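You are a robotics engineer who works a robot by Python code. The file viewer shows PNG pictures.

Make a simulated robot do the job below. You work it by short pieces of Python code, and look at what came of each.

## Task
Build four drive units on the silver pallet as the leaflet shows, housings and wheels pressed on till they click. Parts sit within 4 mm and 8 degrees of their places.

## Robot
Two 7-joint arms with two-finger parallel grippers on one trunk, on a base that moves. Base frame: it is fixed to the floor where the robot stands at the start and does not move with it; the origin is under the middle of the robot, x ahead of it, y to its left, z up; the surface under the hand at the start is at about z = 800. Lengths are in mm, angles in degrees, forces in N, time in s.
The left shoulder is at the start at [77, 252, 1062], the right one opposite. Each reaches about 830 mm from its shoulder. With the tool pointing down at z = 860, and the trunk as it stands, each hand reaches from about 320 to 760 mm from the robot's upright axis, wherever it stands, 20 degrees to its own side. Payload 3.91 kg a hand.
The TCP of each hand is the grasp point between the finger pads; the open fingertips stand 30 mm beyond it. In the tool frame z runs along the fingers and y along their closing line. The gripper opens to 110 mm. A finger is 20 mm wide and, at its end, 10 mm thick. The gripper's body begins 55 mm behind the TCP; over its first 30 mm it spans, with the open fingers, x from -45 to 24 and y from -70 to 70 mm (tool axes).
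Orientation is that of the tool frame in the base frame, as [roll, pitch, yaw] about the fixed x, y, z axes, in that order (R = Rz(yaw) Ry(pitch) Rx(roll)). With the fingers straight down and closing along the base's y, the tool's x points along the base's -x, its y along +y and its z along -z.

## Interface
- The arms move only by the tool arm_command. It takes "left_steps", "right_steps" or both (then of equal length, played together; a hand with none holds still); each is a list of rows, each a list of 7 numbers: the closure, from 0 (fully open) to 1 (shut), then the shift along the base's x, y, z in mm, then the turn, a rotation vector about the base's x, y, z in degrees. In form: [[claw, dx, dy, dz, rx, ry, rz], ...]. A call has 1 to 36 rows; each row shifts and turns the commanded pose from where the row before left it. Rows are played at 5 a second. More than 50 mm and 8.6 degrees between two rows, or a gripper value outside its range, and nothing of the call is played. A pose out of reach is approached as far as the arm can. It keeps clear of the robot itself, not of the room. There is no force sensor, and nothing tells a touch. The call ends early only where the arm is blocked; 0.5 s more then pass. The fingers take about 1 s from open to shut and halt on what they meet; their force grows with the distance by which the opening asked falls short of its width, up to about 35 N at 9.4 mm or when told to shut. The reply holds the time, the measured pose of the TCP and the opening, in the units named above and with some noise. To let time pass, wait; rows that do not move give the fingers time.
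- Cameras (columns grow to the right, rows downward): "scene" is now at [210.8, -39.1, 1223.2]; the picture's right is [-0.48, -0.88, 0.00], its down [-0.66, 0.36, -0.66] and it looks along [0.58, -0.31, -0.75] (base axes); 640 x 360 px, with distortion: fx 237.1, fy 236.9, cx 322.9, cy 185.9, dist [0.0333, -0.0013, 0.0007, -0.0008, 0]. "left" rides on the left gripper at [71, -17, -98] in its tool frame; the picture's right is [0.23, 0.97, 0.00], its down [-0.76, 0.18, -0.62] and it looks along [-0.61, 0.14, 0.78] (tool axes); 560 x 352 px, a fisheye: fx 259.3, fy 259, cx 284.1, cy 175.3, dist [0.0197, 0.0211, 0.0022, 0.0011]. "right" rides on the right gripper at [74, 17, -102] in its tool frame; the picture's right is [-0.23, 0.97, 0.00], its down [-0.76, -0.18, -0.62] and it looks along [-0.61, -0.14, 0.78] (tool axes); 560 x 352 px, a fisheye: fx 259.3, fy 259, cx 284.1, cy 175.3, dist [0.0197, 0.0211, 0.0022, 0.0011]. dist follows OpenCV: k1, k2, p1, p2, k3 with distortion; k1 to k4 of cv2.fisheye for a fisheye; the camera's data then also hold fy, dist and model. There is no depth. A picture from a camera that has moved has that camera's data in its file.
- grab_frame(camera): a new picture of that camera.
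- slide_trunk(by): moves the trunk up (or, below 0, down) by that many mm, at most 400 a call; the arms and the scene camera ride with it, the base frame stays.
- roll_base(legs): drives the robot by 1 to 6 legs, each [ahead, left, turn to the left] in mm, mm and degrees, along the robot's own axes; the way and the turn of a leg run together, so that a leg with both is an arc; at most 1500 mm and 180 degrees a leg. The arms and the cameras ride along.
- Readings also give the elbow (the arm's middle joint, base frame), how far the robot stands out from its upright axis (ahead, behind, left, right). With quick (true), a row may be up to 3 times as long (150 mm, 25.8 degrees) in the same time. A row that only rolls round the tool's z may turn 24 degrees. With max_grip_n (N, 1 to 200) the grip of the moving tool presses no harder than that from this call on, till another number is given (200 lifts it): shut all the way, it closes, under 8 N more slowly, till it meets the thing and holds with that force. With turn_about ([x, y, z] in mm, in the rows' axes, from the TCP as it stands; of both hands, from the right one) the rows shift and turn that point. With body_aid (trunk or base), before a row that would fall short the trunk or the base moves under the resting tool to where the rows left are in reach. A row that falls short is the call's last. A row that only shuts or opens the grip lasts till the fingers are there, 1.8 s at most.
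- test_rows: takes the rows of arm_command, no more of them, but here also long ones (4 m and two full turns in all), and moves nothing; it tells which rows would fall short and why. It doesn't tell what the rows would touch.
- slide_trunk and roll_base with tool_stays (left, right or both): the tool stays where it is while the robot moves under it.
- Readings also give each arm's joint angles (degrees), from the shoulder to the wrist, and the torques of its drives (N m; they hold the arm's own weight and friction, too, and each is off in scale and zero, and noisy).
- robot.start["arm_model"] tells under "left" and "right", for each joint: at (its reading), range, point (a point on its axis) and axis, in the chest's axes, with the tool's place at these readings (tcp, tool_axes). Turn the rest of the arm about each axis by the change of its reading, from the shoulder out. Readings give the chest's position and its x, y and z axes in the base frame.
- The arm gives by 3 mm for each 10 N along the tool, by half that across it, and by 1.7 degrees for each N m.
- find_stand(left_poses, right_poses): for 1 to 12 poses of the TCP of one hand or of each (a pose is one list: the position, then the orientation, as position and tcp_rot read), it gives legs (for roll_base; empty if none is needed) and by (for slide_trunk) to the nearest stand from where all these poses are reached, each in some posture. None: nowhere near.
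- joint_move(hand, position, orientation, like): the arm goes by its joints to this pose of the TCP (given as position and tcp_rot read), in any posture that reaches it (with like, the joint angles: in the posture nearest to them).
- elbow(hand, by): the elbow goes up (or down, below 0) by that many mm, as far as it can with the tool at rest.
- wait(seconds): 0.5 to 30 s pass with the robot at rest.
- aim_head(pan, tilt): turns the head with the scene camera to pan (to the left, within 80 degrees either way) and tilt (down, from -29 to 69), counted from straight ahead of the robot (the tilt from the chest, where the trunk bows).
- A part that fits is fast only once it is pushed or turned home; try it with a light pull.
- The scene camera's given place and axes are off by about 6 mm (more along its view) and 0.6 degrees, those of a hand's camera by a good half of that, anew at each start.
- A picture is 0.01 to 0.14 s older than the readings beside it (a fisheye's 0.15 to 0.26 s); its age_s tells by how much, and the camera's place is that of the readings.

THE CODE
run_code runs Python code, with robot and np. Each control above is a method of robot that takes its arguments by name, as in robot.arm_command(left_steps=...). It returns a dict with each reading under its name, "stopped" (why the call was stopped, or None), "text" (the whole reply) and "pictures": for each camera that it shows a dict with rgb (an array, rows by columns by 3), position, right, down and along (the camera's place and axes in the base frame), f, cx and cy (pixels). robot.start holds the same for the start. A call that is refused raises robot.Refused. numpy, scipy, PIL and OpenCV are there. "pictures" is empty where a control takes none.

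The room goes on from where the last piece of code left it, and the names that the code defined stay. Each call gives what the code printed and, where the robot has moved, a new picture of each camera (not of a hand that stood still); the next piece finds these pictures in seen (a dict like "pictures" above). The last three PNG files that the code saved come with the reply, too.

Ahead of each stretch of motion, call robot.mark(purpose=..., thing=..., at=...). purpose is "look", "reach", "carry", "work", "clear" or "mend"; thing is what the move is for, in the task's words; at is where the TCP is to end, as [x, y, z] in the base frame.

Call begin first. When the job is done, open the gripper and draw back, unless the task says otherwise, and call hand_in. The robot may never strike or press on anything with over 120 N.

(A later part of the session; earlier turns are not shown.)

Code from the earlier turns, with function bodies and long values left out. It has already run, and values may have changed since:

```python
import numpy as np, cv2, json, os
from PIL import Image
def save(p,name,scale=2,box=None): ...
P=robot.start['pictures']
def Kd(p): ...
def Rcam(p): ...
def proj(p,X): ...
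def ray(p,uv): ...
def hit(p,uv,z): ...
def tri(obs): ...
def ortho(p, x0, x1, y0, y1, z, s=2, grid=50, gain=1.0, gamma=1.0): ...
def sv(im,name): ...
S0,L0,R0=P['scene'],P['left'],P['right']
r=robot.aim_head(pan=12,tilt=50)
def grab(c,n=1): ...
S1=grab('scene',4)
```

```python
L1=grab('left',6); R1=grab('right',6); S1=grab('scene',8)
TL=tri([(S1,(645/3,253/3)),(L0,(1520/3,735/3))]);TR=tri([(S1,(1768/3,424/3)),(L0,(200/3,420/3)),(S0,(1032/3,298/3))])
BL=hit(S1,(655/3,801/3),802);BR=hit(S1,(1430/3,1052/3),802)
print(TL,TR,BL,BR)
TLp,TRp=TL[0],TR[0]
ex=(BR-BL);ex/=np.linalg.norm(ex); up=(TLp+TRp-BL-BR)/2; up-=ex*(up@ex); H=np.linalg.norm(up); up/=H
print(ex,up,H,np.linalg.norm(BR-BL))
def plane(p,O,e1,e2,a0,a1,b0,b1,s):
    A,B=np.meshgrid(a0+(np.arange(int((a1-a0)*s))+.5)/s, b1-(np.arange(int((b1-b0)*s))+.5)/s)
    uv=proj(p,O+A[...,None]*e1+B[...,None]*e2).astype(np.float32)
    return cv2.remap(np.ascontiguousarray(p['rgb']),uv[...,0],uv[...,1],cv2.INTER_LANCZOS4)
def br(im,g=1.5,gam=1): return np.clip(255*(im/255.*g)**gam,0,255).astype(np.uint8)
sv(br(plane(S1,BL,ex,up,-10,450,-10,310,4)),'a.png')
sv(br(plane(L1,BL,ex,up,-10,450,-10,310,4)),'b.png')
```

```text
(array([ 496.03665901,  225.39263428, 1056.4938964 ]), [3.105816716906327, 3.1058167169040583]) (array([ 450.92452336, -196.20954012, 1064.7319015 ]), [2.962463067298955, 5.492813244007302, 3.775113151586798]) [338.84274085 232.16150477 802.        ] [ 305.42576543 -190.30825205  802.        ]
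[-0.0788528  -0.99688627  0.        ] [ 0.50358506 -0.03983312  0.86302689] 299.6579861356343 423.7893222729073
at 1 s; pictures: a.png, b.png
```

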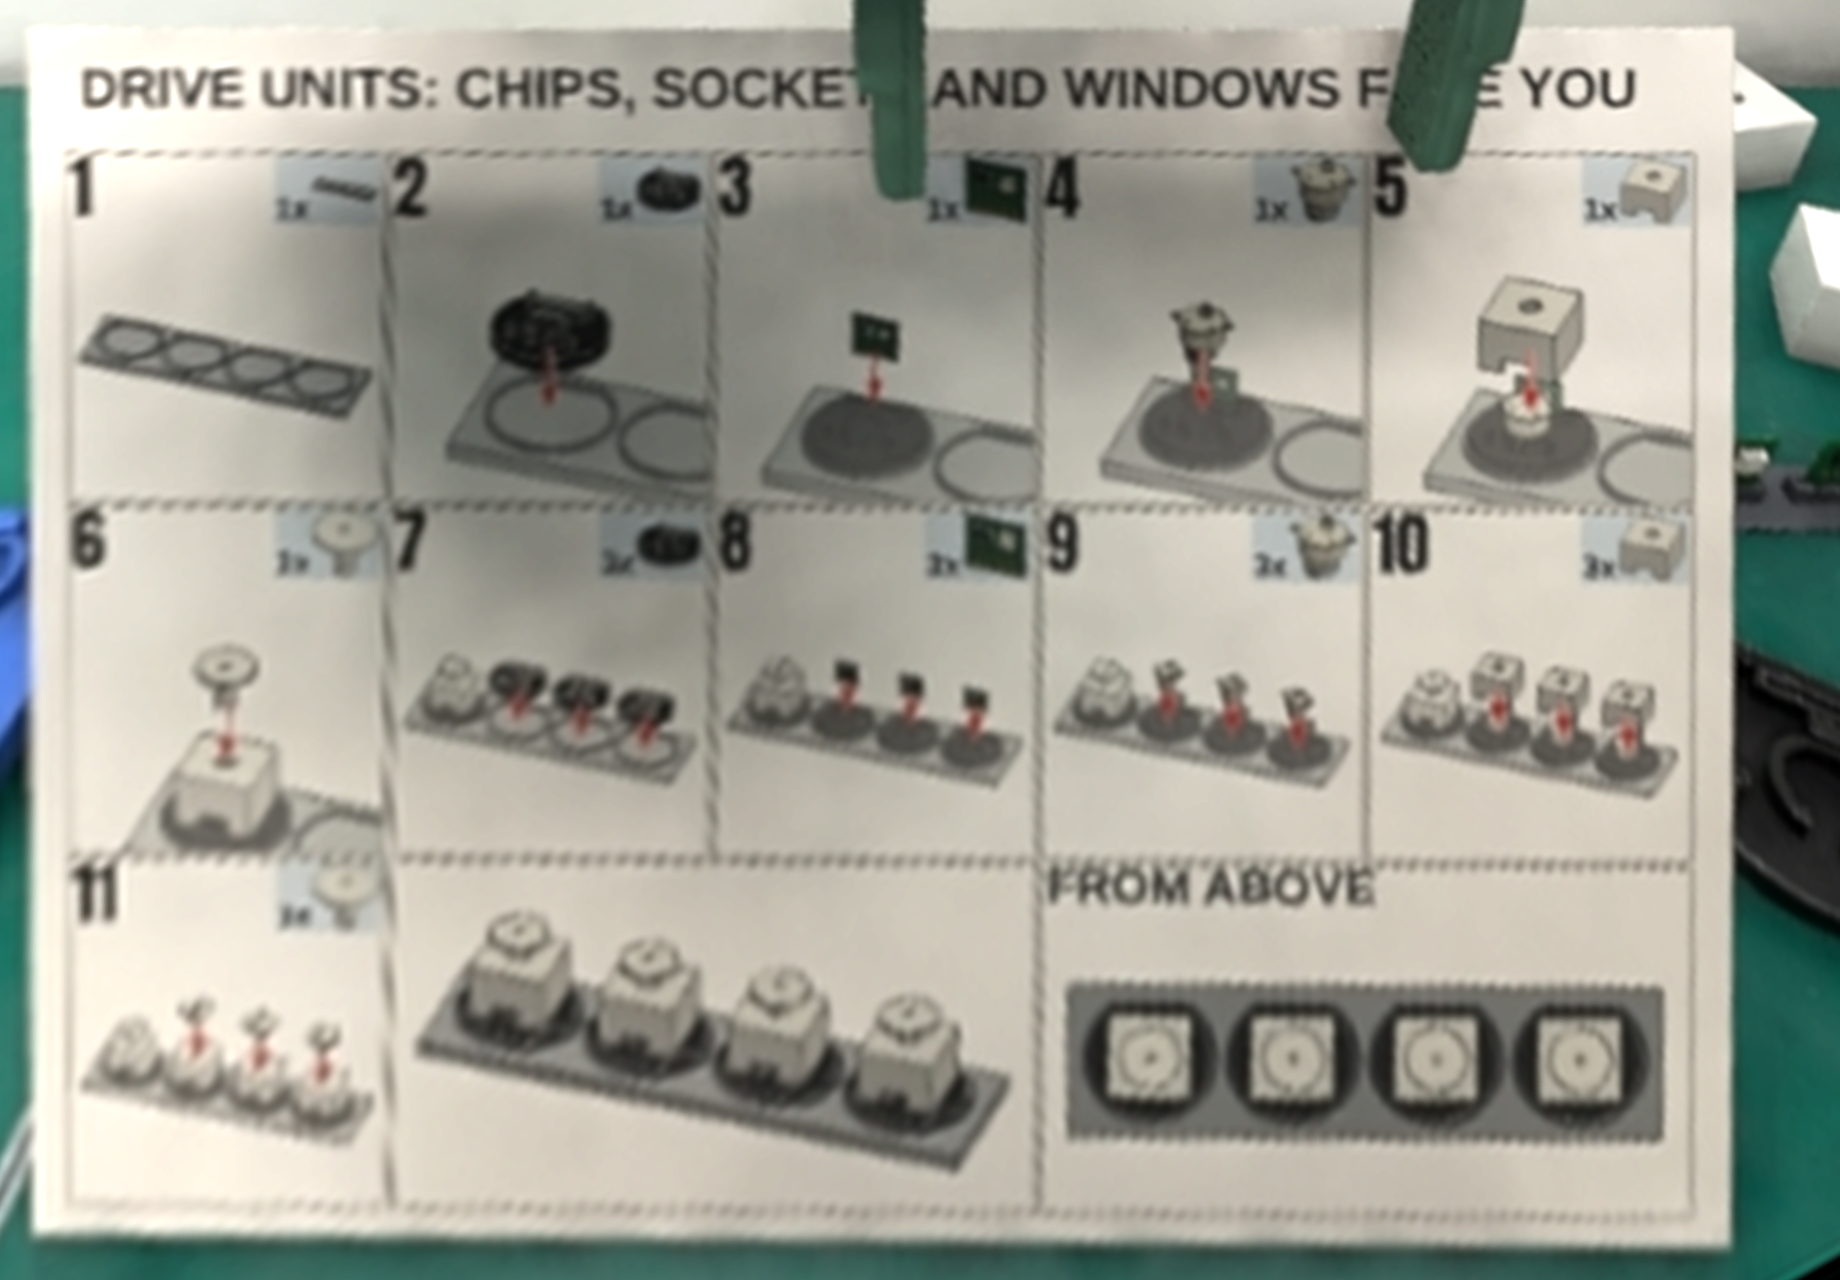

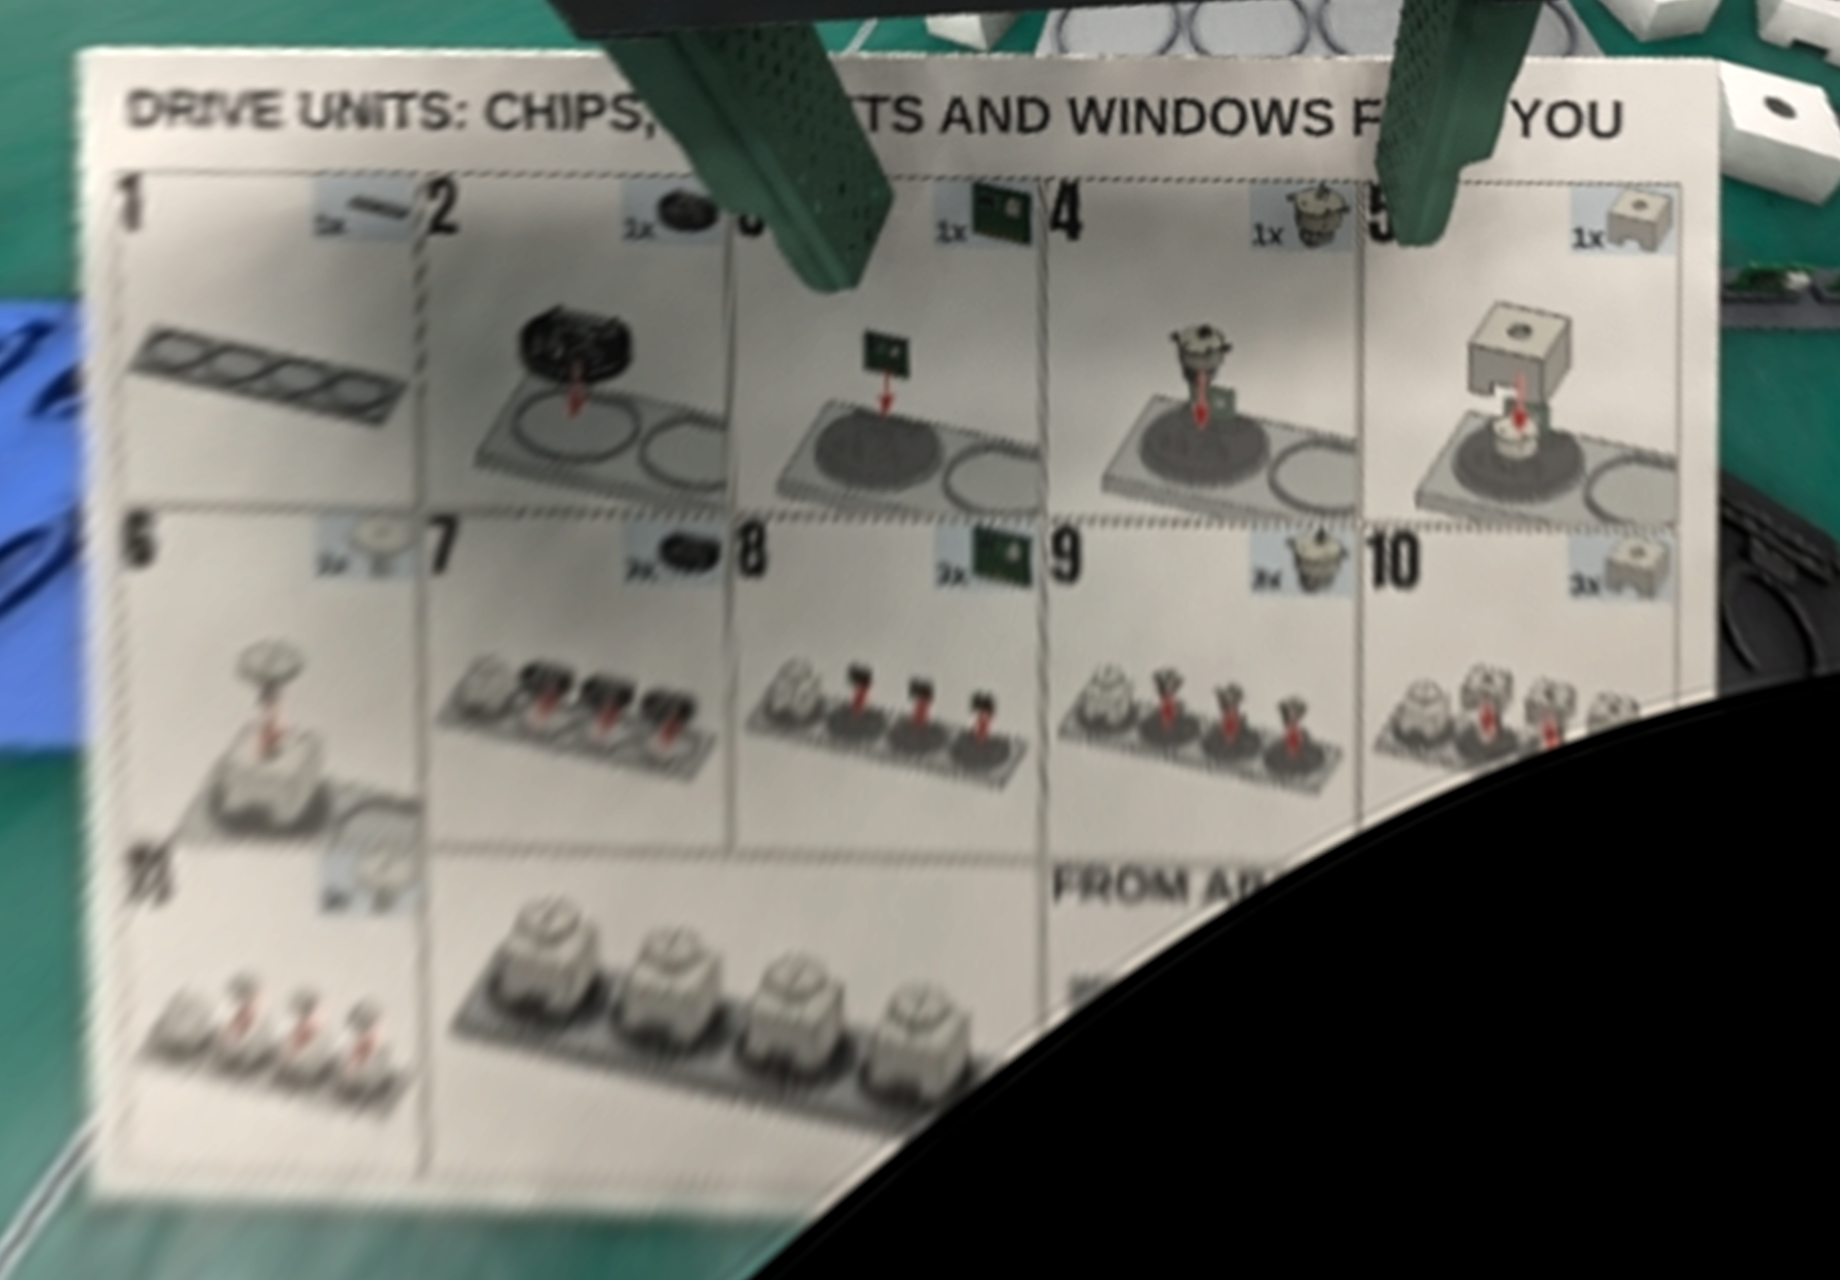

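```python
print('wall foot', hit(R1,(350/3,2/3),0),hit(R1,(365/3,50/3),0))
save(br(R1['rgb'],1.4,.7),'a.png',3)
save(br(S0['rgb'],1.4,.7),'b.png',3)
import inspect
print([m for m in dir(robot) if not m.startswith('_')])
r=robot.test_rows(right_steps=[[0,0,0,60,0,0,0],[0,360,420,0,0,0,0],[0,0,0,-280,0,0,0]])
print(r['text'])
r=robot.test_rows(left_steps=[[0,0,0,60,0,0,0],[0,300,60,0,0,0,0],[0,0,0,-300,0,0,0]])
print(r['text'])
```

```text
wall foot [   39.37536749 -1107.88069133     0.        ] [  118.70502781 -1114.52940807     0.        ]
['Refused', 'start']
right hand would fall short: row 2, 3 (row 2: joint 2 at its end (1 is at the shoulder); short by 283.0 mm and 0.0 degrees; no clear posture reaches the last pose from here; it does with the base 71.0 mm ahead and 71.0 to the left and the trunk moved by -150.0; with body_aid the robot looks for a place from which the rows are in reach)
left hand would fall short: row 2, 3 (row 2: the arm would meet the robot's body; short by 153.0 mm and 0.0 degrees; no clear posture reaches the last pose from here; it does with the base 100.0 mm ahead and 0.0 to the left and the trunk moved by -150.0; with body_aid the robot looks for a place from which the rows are in reach)
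at 1 s; pictures: scene, a.png, b.png
```

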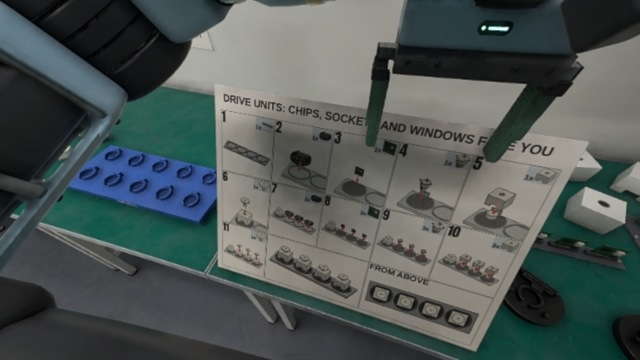

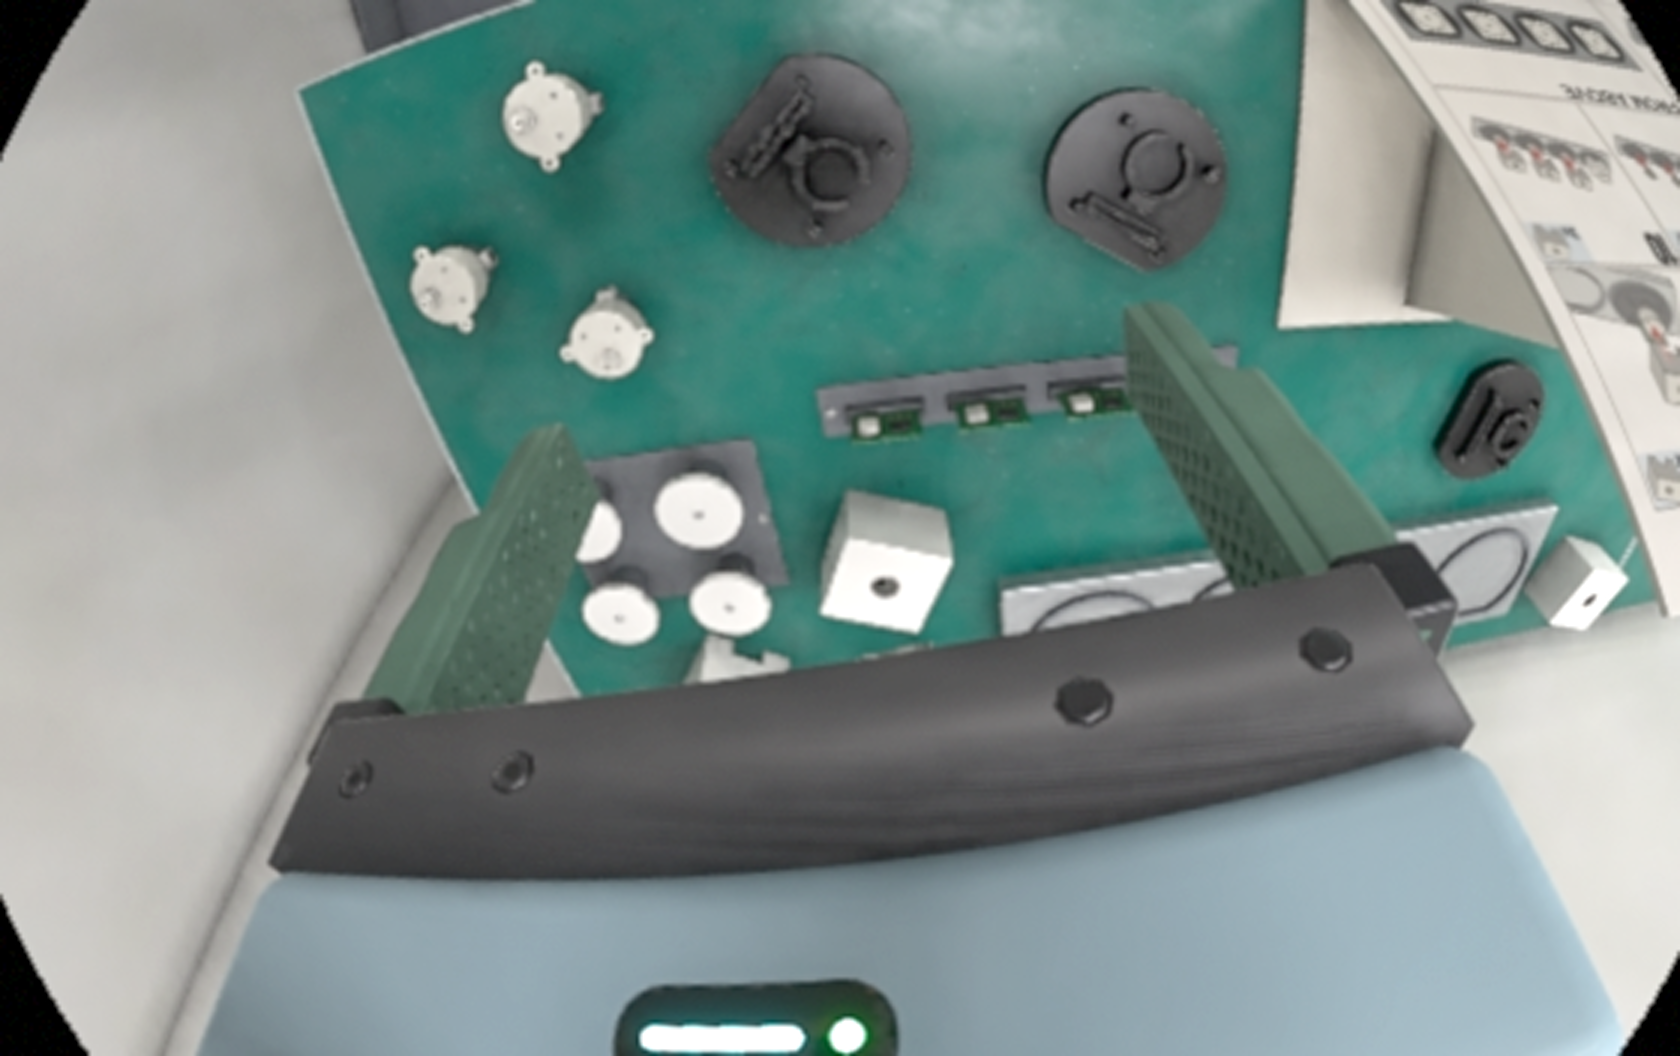

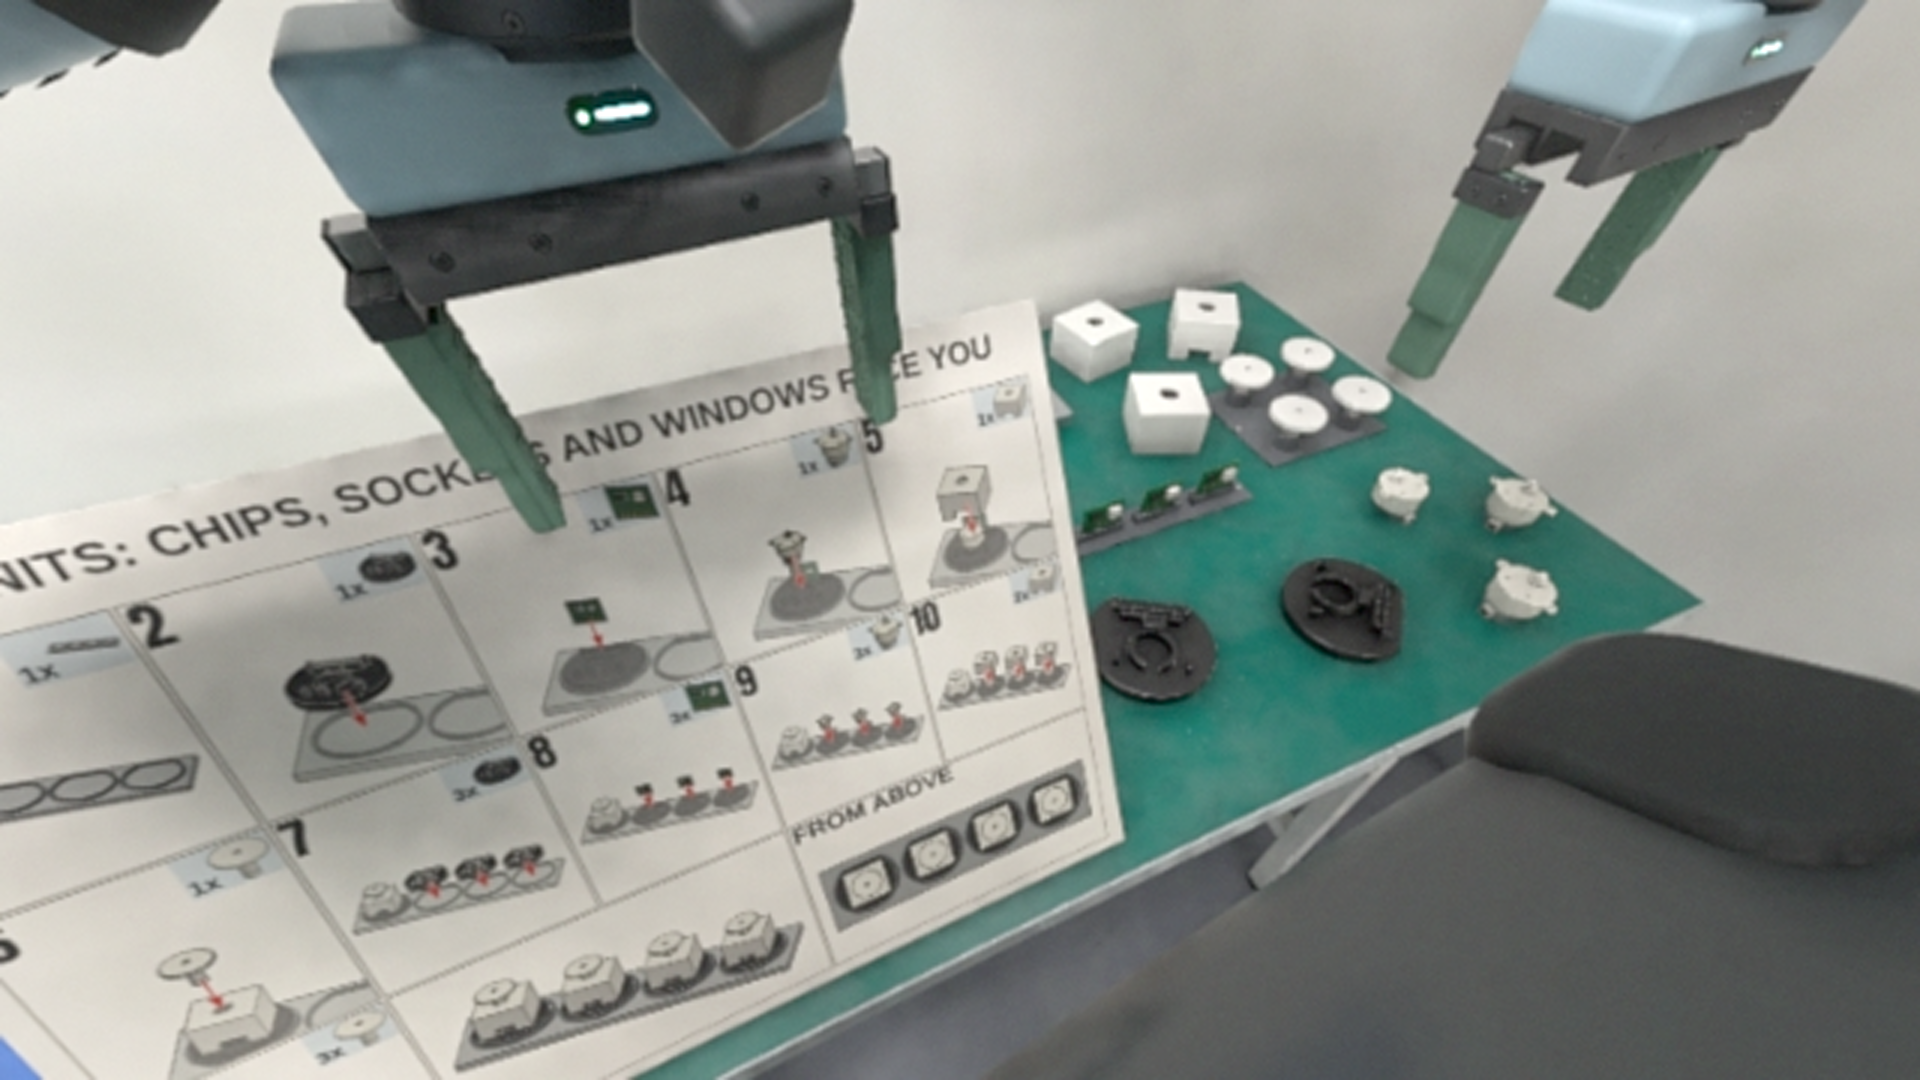

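```python
D=[180,0,180]
def fs(**k):
    try:
        r=robot.find_stand(**k); return {a:b for a,b in r.items() if a in('legs','by','text')}
    except Exception as e: return repr(e)
print(fs(right_poses=[[735,10,840]+D]))
print(fs(right_poses=[[735,10,840]+D,[710,-320,840]+D,[300,-540,840]+D,[370,-625,840]+D,[700,-580,850]+D]))
print(fs(left_poses=[[735,10,840]+D,[740,110,850]+D]))
for z in (600,700,840,1000,1100,1200,1300):
    print(z,fs(right_poses=[[1000,-252,z]+D]))
```

```text
{'text': 'legs: [[75.0, 0.0, 0.0], [0.0, 0.0, 30.0]]\nby: 0.0', 'legs': [[75.0, 0.0, 0.0], [0.0, 0.0, 30.0]], 'by': 0.0}
{'text': 'legs: [[150.0, -75.0, 0.0], [0.0, 0.0, 30.0]]\nby: 0.0', 'legs': [[150.0, -75.0, 0.0], [0.0, 0.0, 30.0]], 'by': 0.0}
{'text': 'legs: [[150.0, -150.0, 0.0]]\nby: 0.0', 'legs': [[150.0, -150.0, 0.0]], 'by': 0.0}
600 {'text': 'legs: [[1200.0, -600.0, 0.0], [0.0, 0.0, -90.0]]\nby: 0.0', 'legs': [[1200.0, -600.0, 0.0], [0.0, 0.0, -90.0]], 'by': 0.0}
700 {'text': 'legs: [[1200.0, -600.0, 0.0], [0.0, 0.0, -90.0]]\nby: 0.0', 'legs': [[1200.0, -600.0, 0.0], [0.0, 0.0, -90.0]], 'by': 0.0}
840 {'text': 'legs: [[1200.0, -600.0, 0.0], [0.0, 0.0, -90.0]]\nby: 0.0', 'legs': [[1200.0, -600.0, 0.0], [0.0, 0.0, -90.0]], 'by': 0.0}
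1000 {'text': 'legs: [[225.0, -150.0, 0.0], [0.0, 0.0, 30.0]]\nby: 100.0', 'legs': [[225.0, -150.0, 0.0], [0.0, 0.0, 30.0]], 'by': 100.0}
1100 {'text': 'legs: [[1200.0, -600.0, 0.0], [0.0, 0.0, -90.0]]\nby: 0.0', 'legs': [[1200.0, -600.0, 0.0], [0.0, 0.0, -90.0]], 'by': 0.0}
1200 {'text': 'legs: [[1200.0, -600.0, 0.0], [0.0, 0.0, -90.0]]\nby: 100.0', 'legs': [[1200.0, -600.0, 0.0], [0.0, 0.0, -90.0]], 'by': 100.0}
1300 {'text': 'legs: [[1200.0, -600.0, 0.0], [0.0, 0.0, -90.0]]\nby: 100.0', 'legs': [[1200.0, -600.0, 0.0], [0.0, 0.0, -90.0]], 'by': 100.0}
at 1 s; pictures: scene
```

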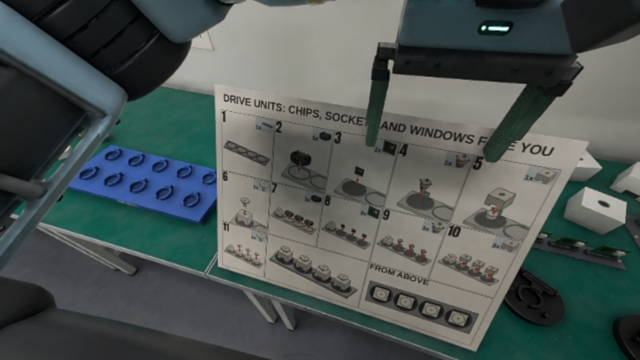

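```python
robot.mark(purpose="look",thing="pallet and parts behind the leaflet",at=[366,-410,1178])
r=robot.slide_trunk(by=120)
print(r['text'])
r=robot.aim_head(pan=-30,tilt=48)
S2=grab('scene',4);L2=grab('left',4);R2=grab('right',4)
print({k:v for k,v in S2.items() if k!='rgb'})
save(br(S2['rgb'],1.3,.8),'a.png',3);save(br(L2['rgb'],1.3,.8),'b.png',3);save(br(R2['rgb'],1.3,.8),'c.png',3)
```

```text
time_s: 3.5
left_position: [429.4, -50.7, 1198.1]
left_tcp_rot: [179.9, 0.0, 180.0]
left_grip_width: 109.9
left_joint angles: [124.2, 1.0, -70.0, 81.1, -79.6, 111.6, -95.7]
left_joint torques: [17.91, 1.18, 9.97, 0.25, -0.05, 0.18, -0.06]
left_elbow: [373.0, 230.3, 1272.4]
right_position: [365.1, -410.2, 1178.4]
right_tcp_rot: [-179.9, -0.1, -179.8]
right_grip_width: 110.3
right_joint angles: [18.7, 118.6, 17.4, 114.6, 121.7, -90.0, 29.6]
right_joint torques: [8.07, 12.46, 6.23, -5.3, 0.04, -0.17, -0.06]
right_elbow: [84.1, -538.5, 1353.0]
trunk travel left (down, up): [-445.0, 69.0]
robot x, y, heading: [-2.1, 4.2, 0.1]
stands out: [479.0, 280.0, 316.0, 620.0]
chest position: [31.6, 0.4, 1194.2]
chest axes: [[0.9312, 0.0001, -0.3646], [0.0, 1.0, 0.0001], [0.3646, -0.0001, 0.9312]]
head pan, tilt: [11.9, 50.1]
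{'position': array([ 159.5,  -41.5, 1358.5]), 'right': array([-0.5012, -0.8654,  0.    ]), 'down': array([-0.6428,  0.3723, -0.6695]), 'along': array([ 0.5794, -0.3355, -0.7428]), 'f': 237.1, 'cx': 322.9, 'cy': 185.9, 'fy': 236.9, 'dist': array([ 0.0333, -0.0013,  0.0007, -0.0008,  0.    ]), 'model': 'radial', 'age_s': 0.037}
at 5 s; pictures: scene, right, left, a.png, b.png, c.png
```

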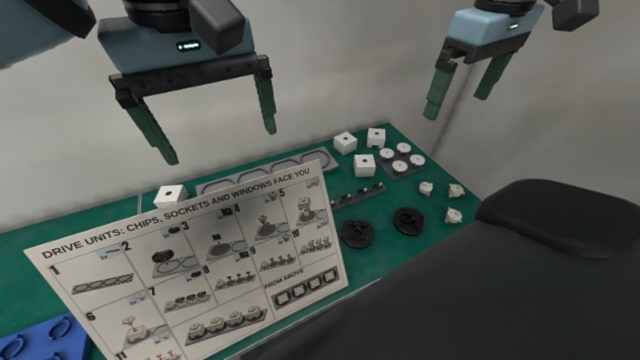

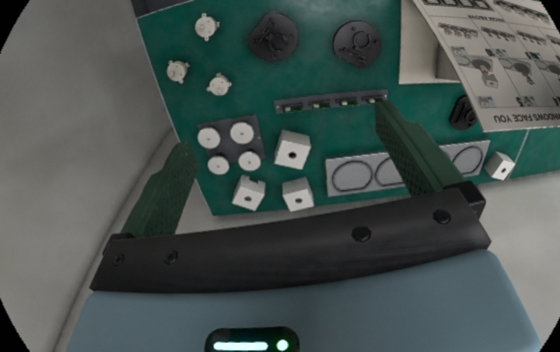

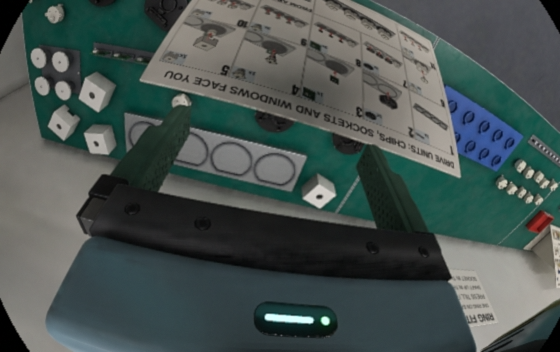

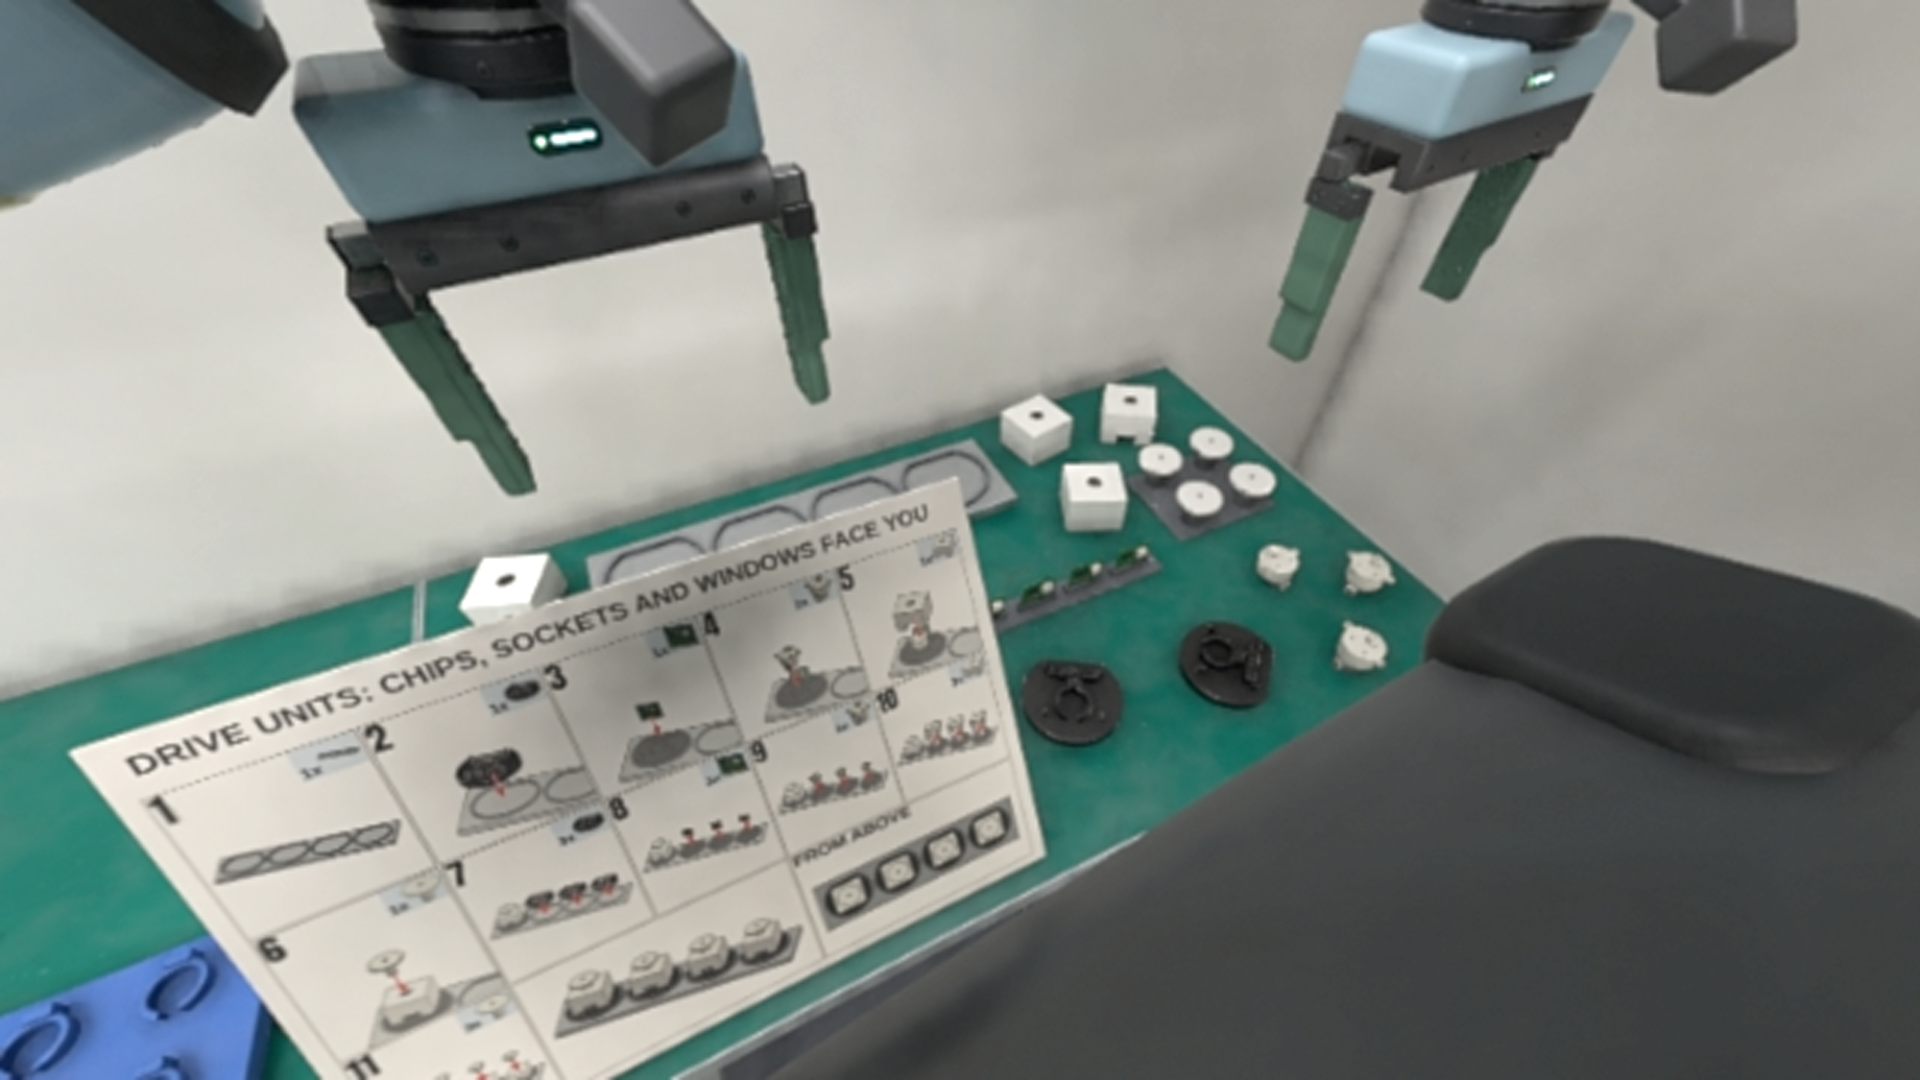

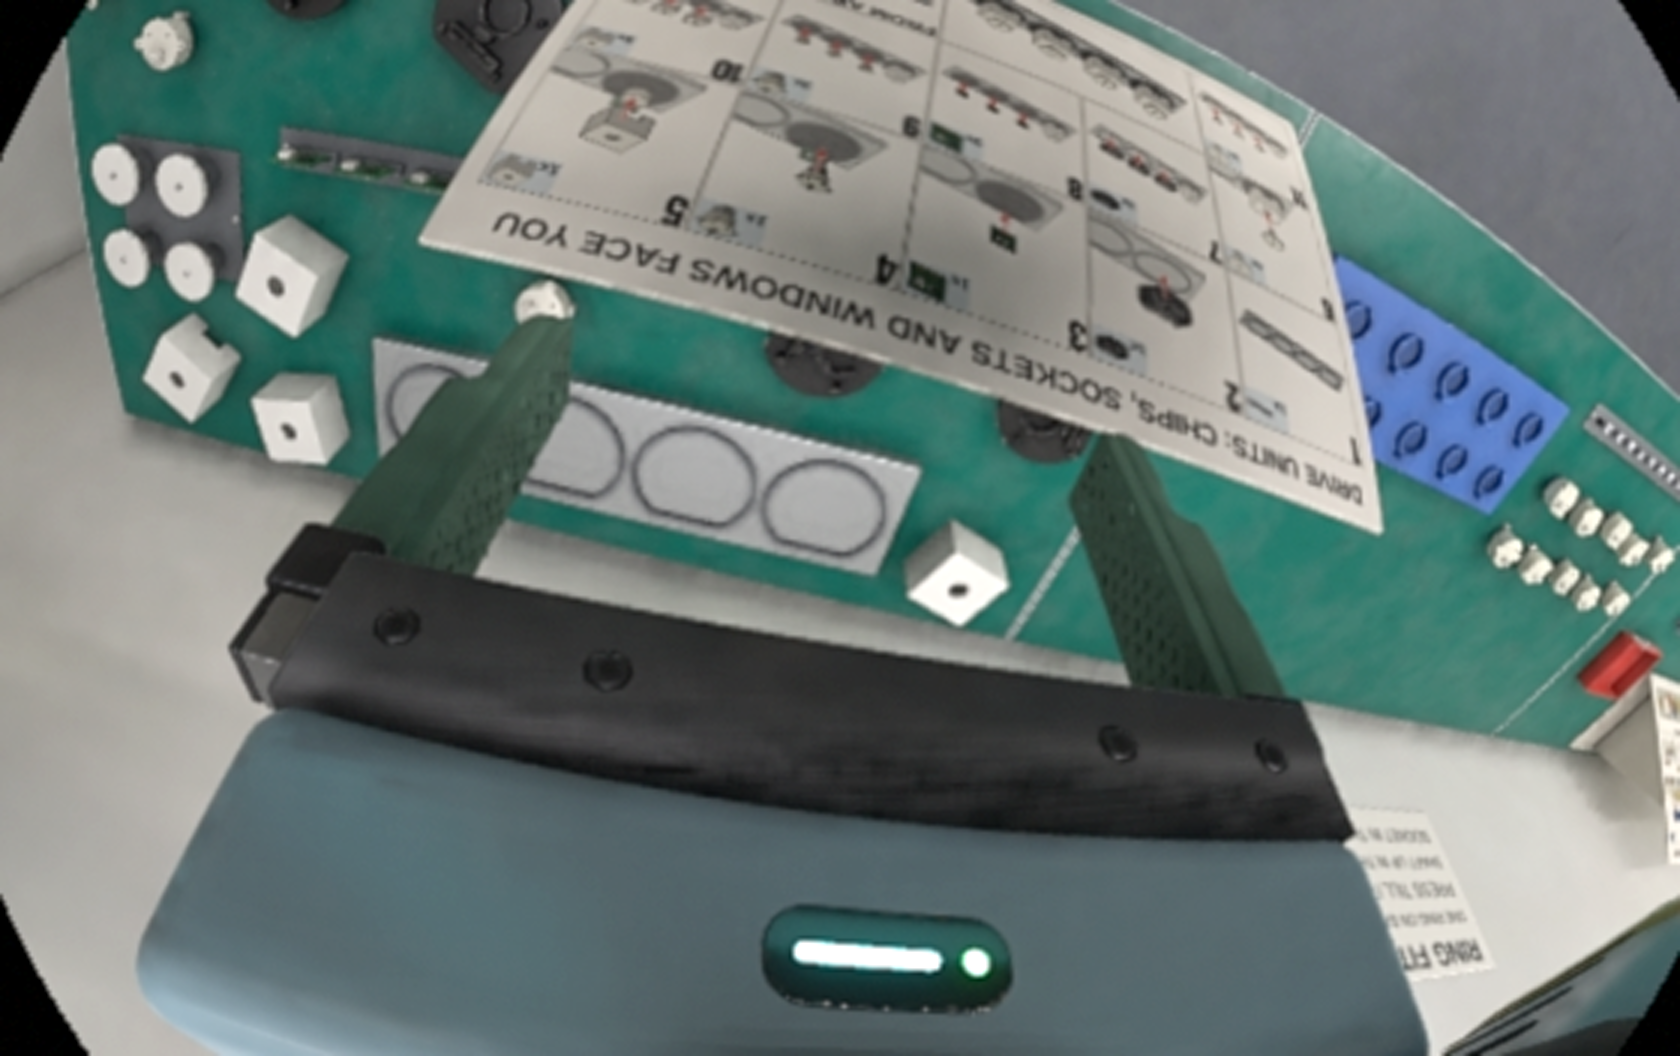

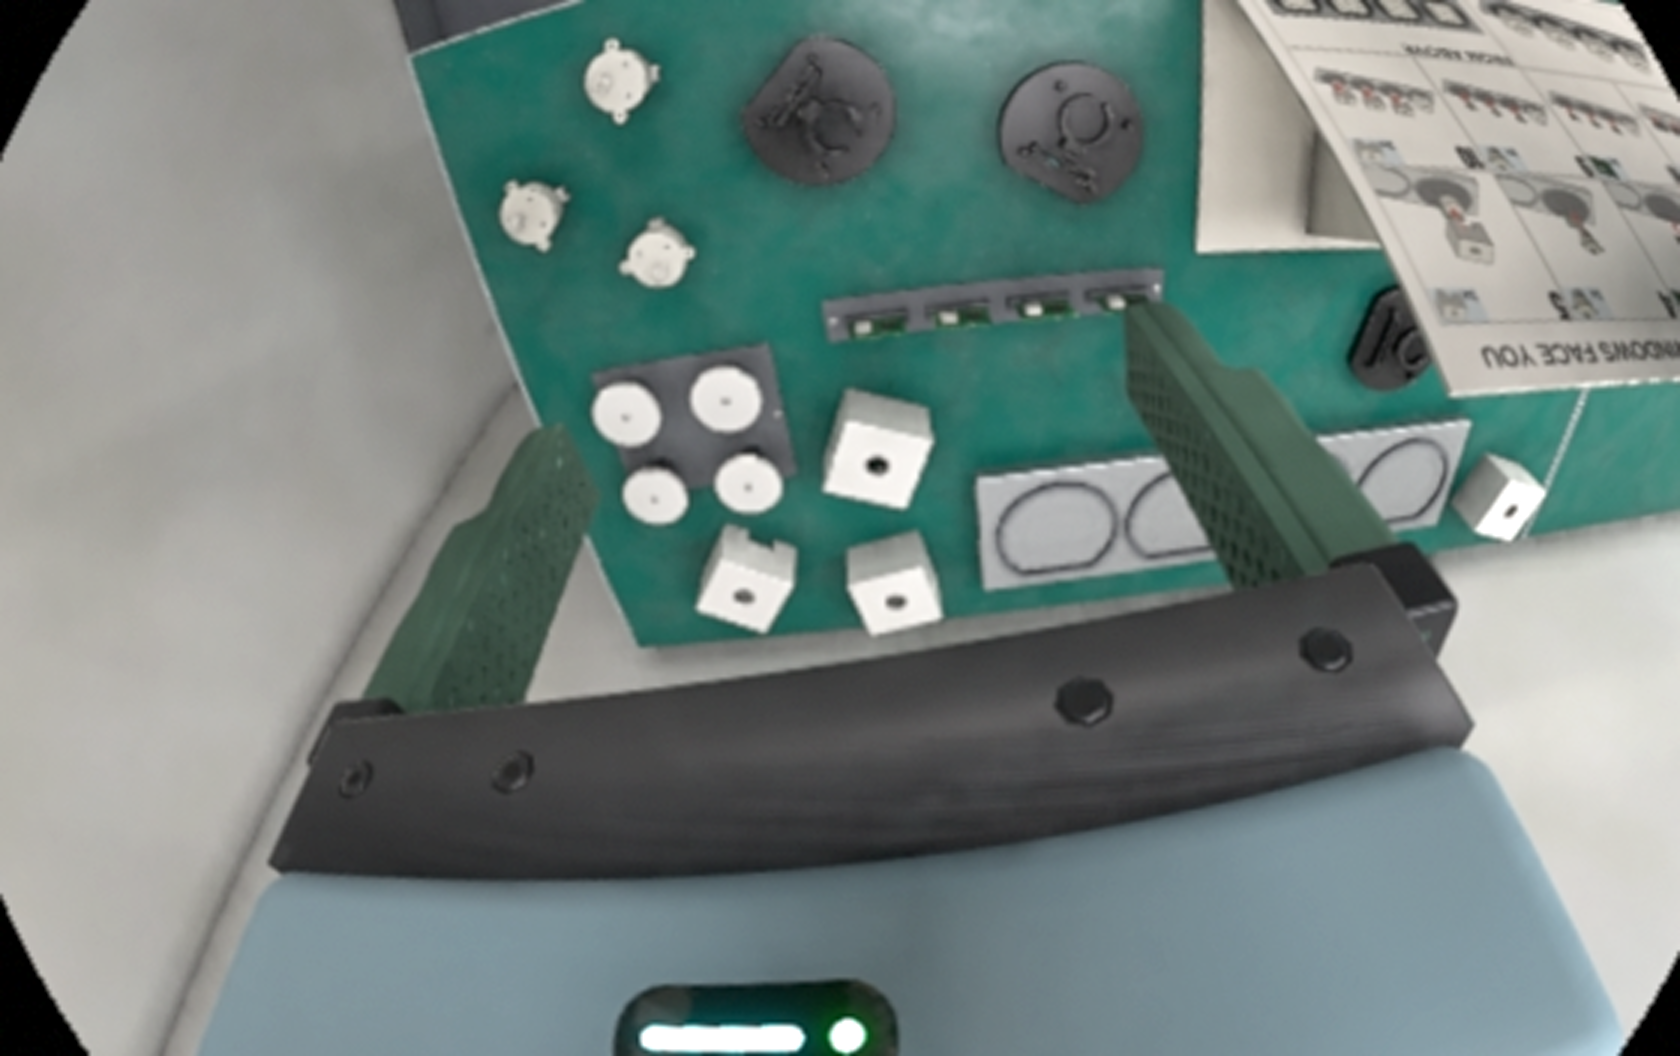

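```python
sv(ortho(L2,450,900,-700,300,800,s=1.9,gain=1.3,gamma=.8),'a.png');sv(ortho(R2,200,900,-720,250,800,s=1.9,gain=1.3,gamma=.8),'b.png');sv(ortho(S2,200,900,-720,250,800,s=1.9,gain=1.3,gamma=.8),'c.png')
```

```text
at 5 s; pictures: a.png, b.png, c.png
```

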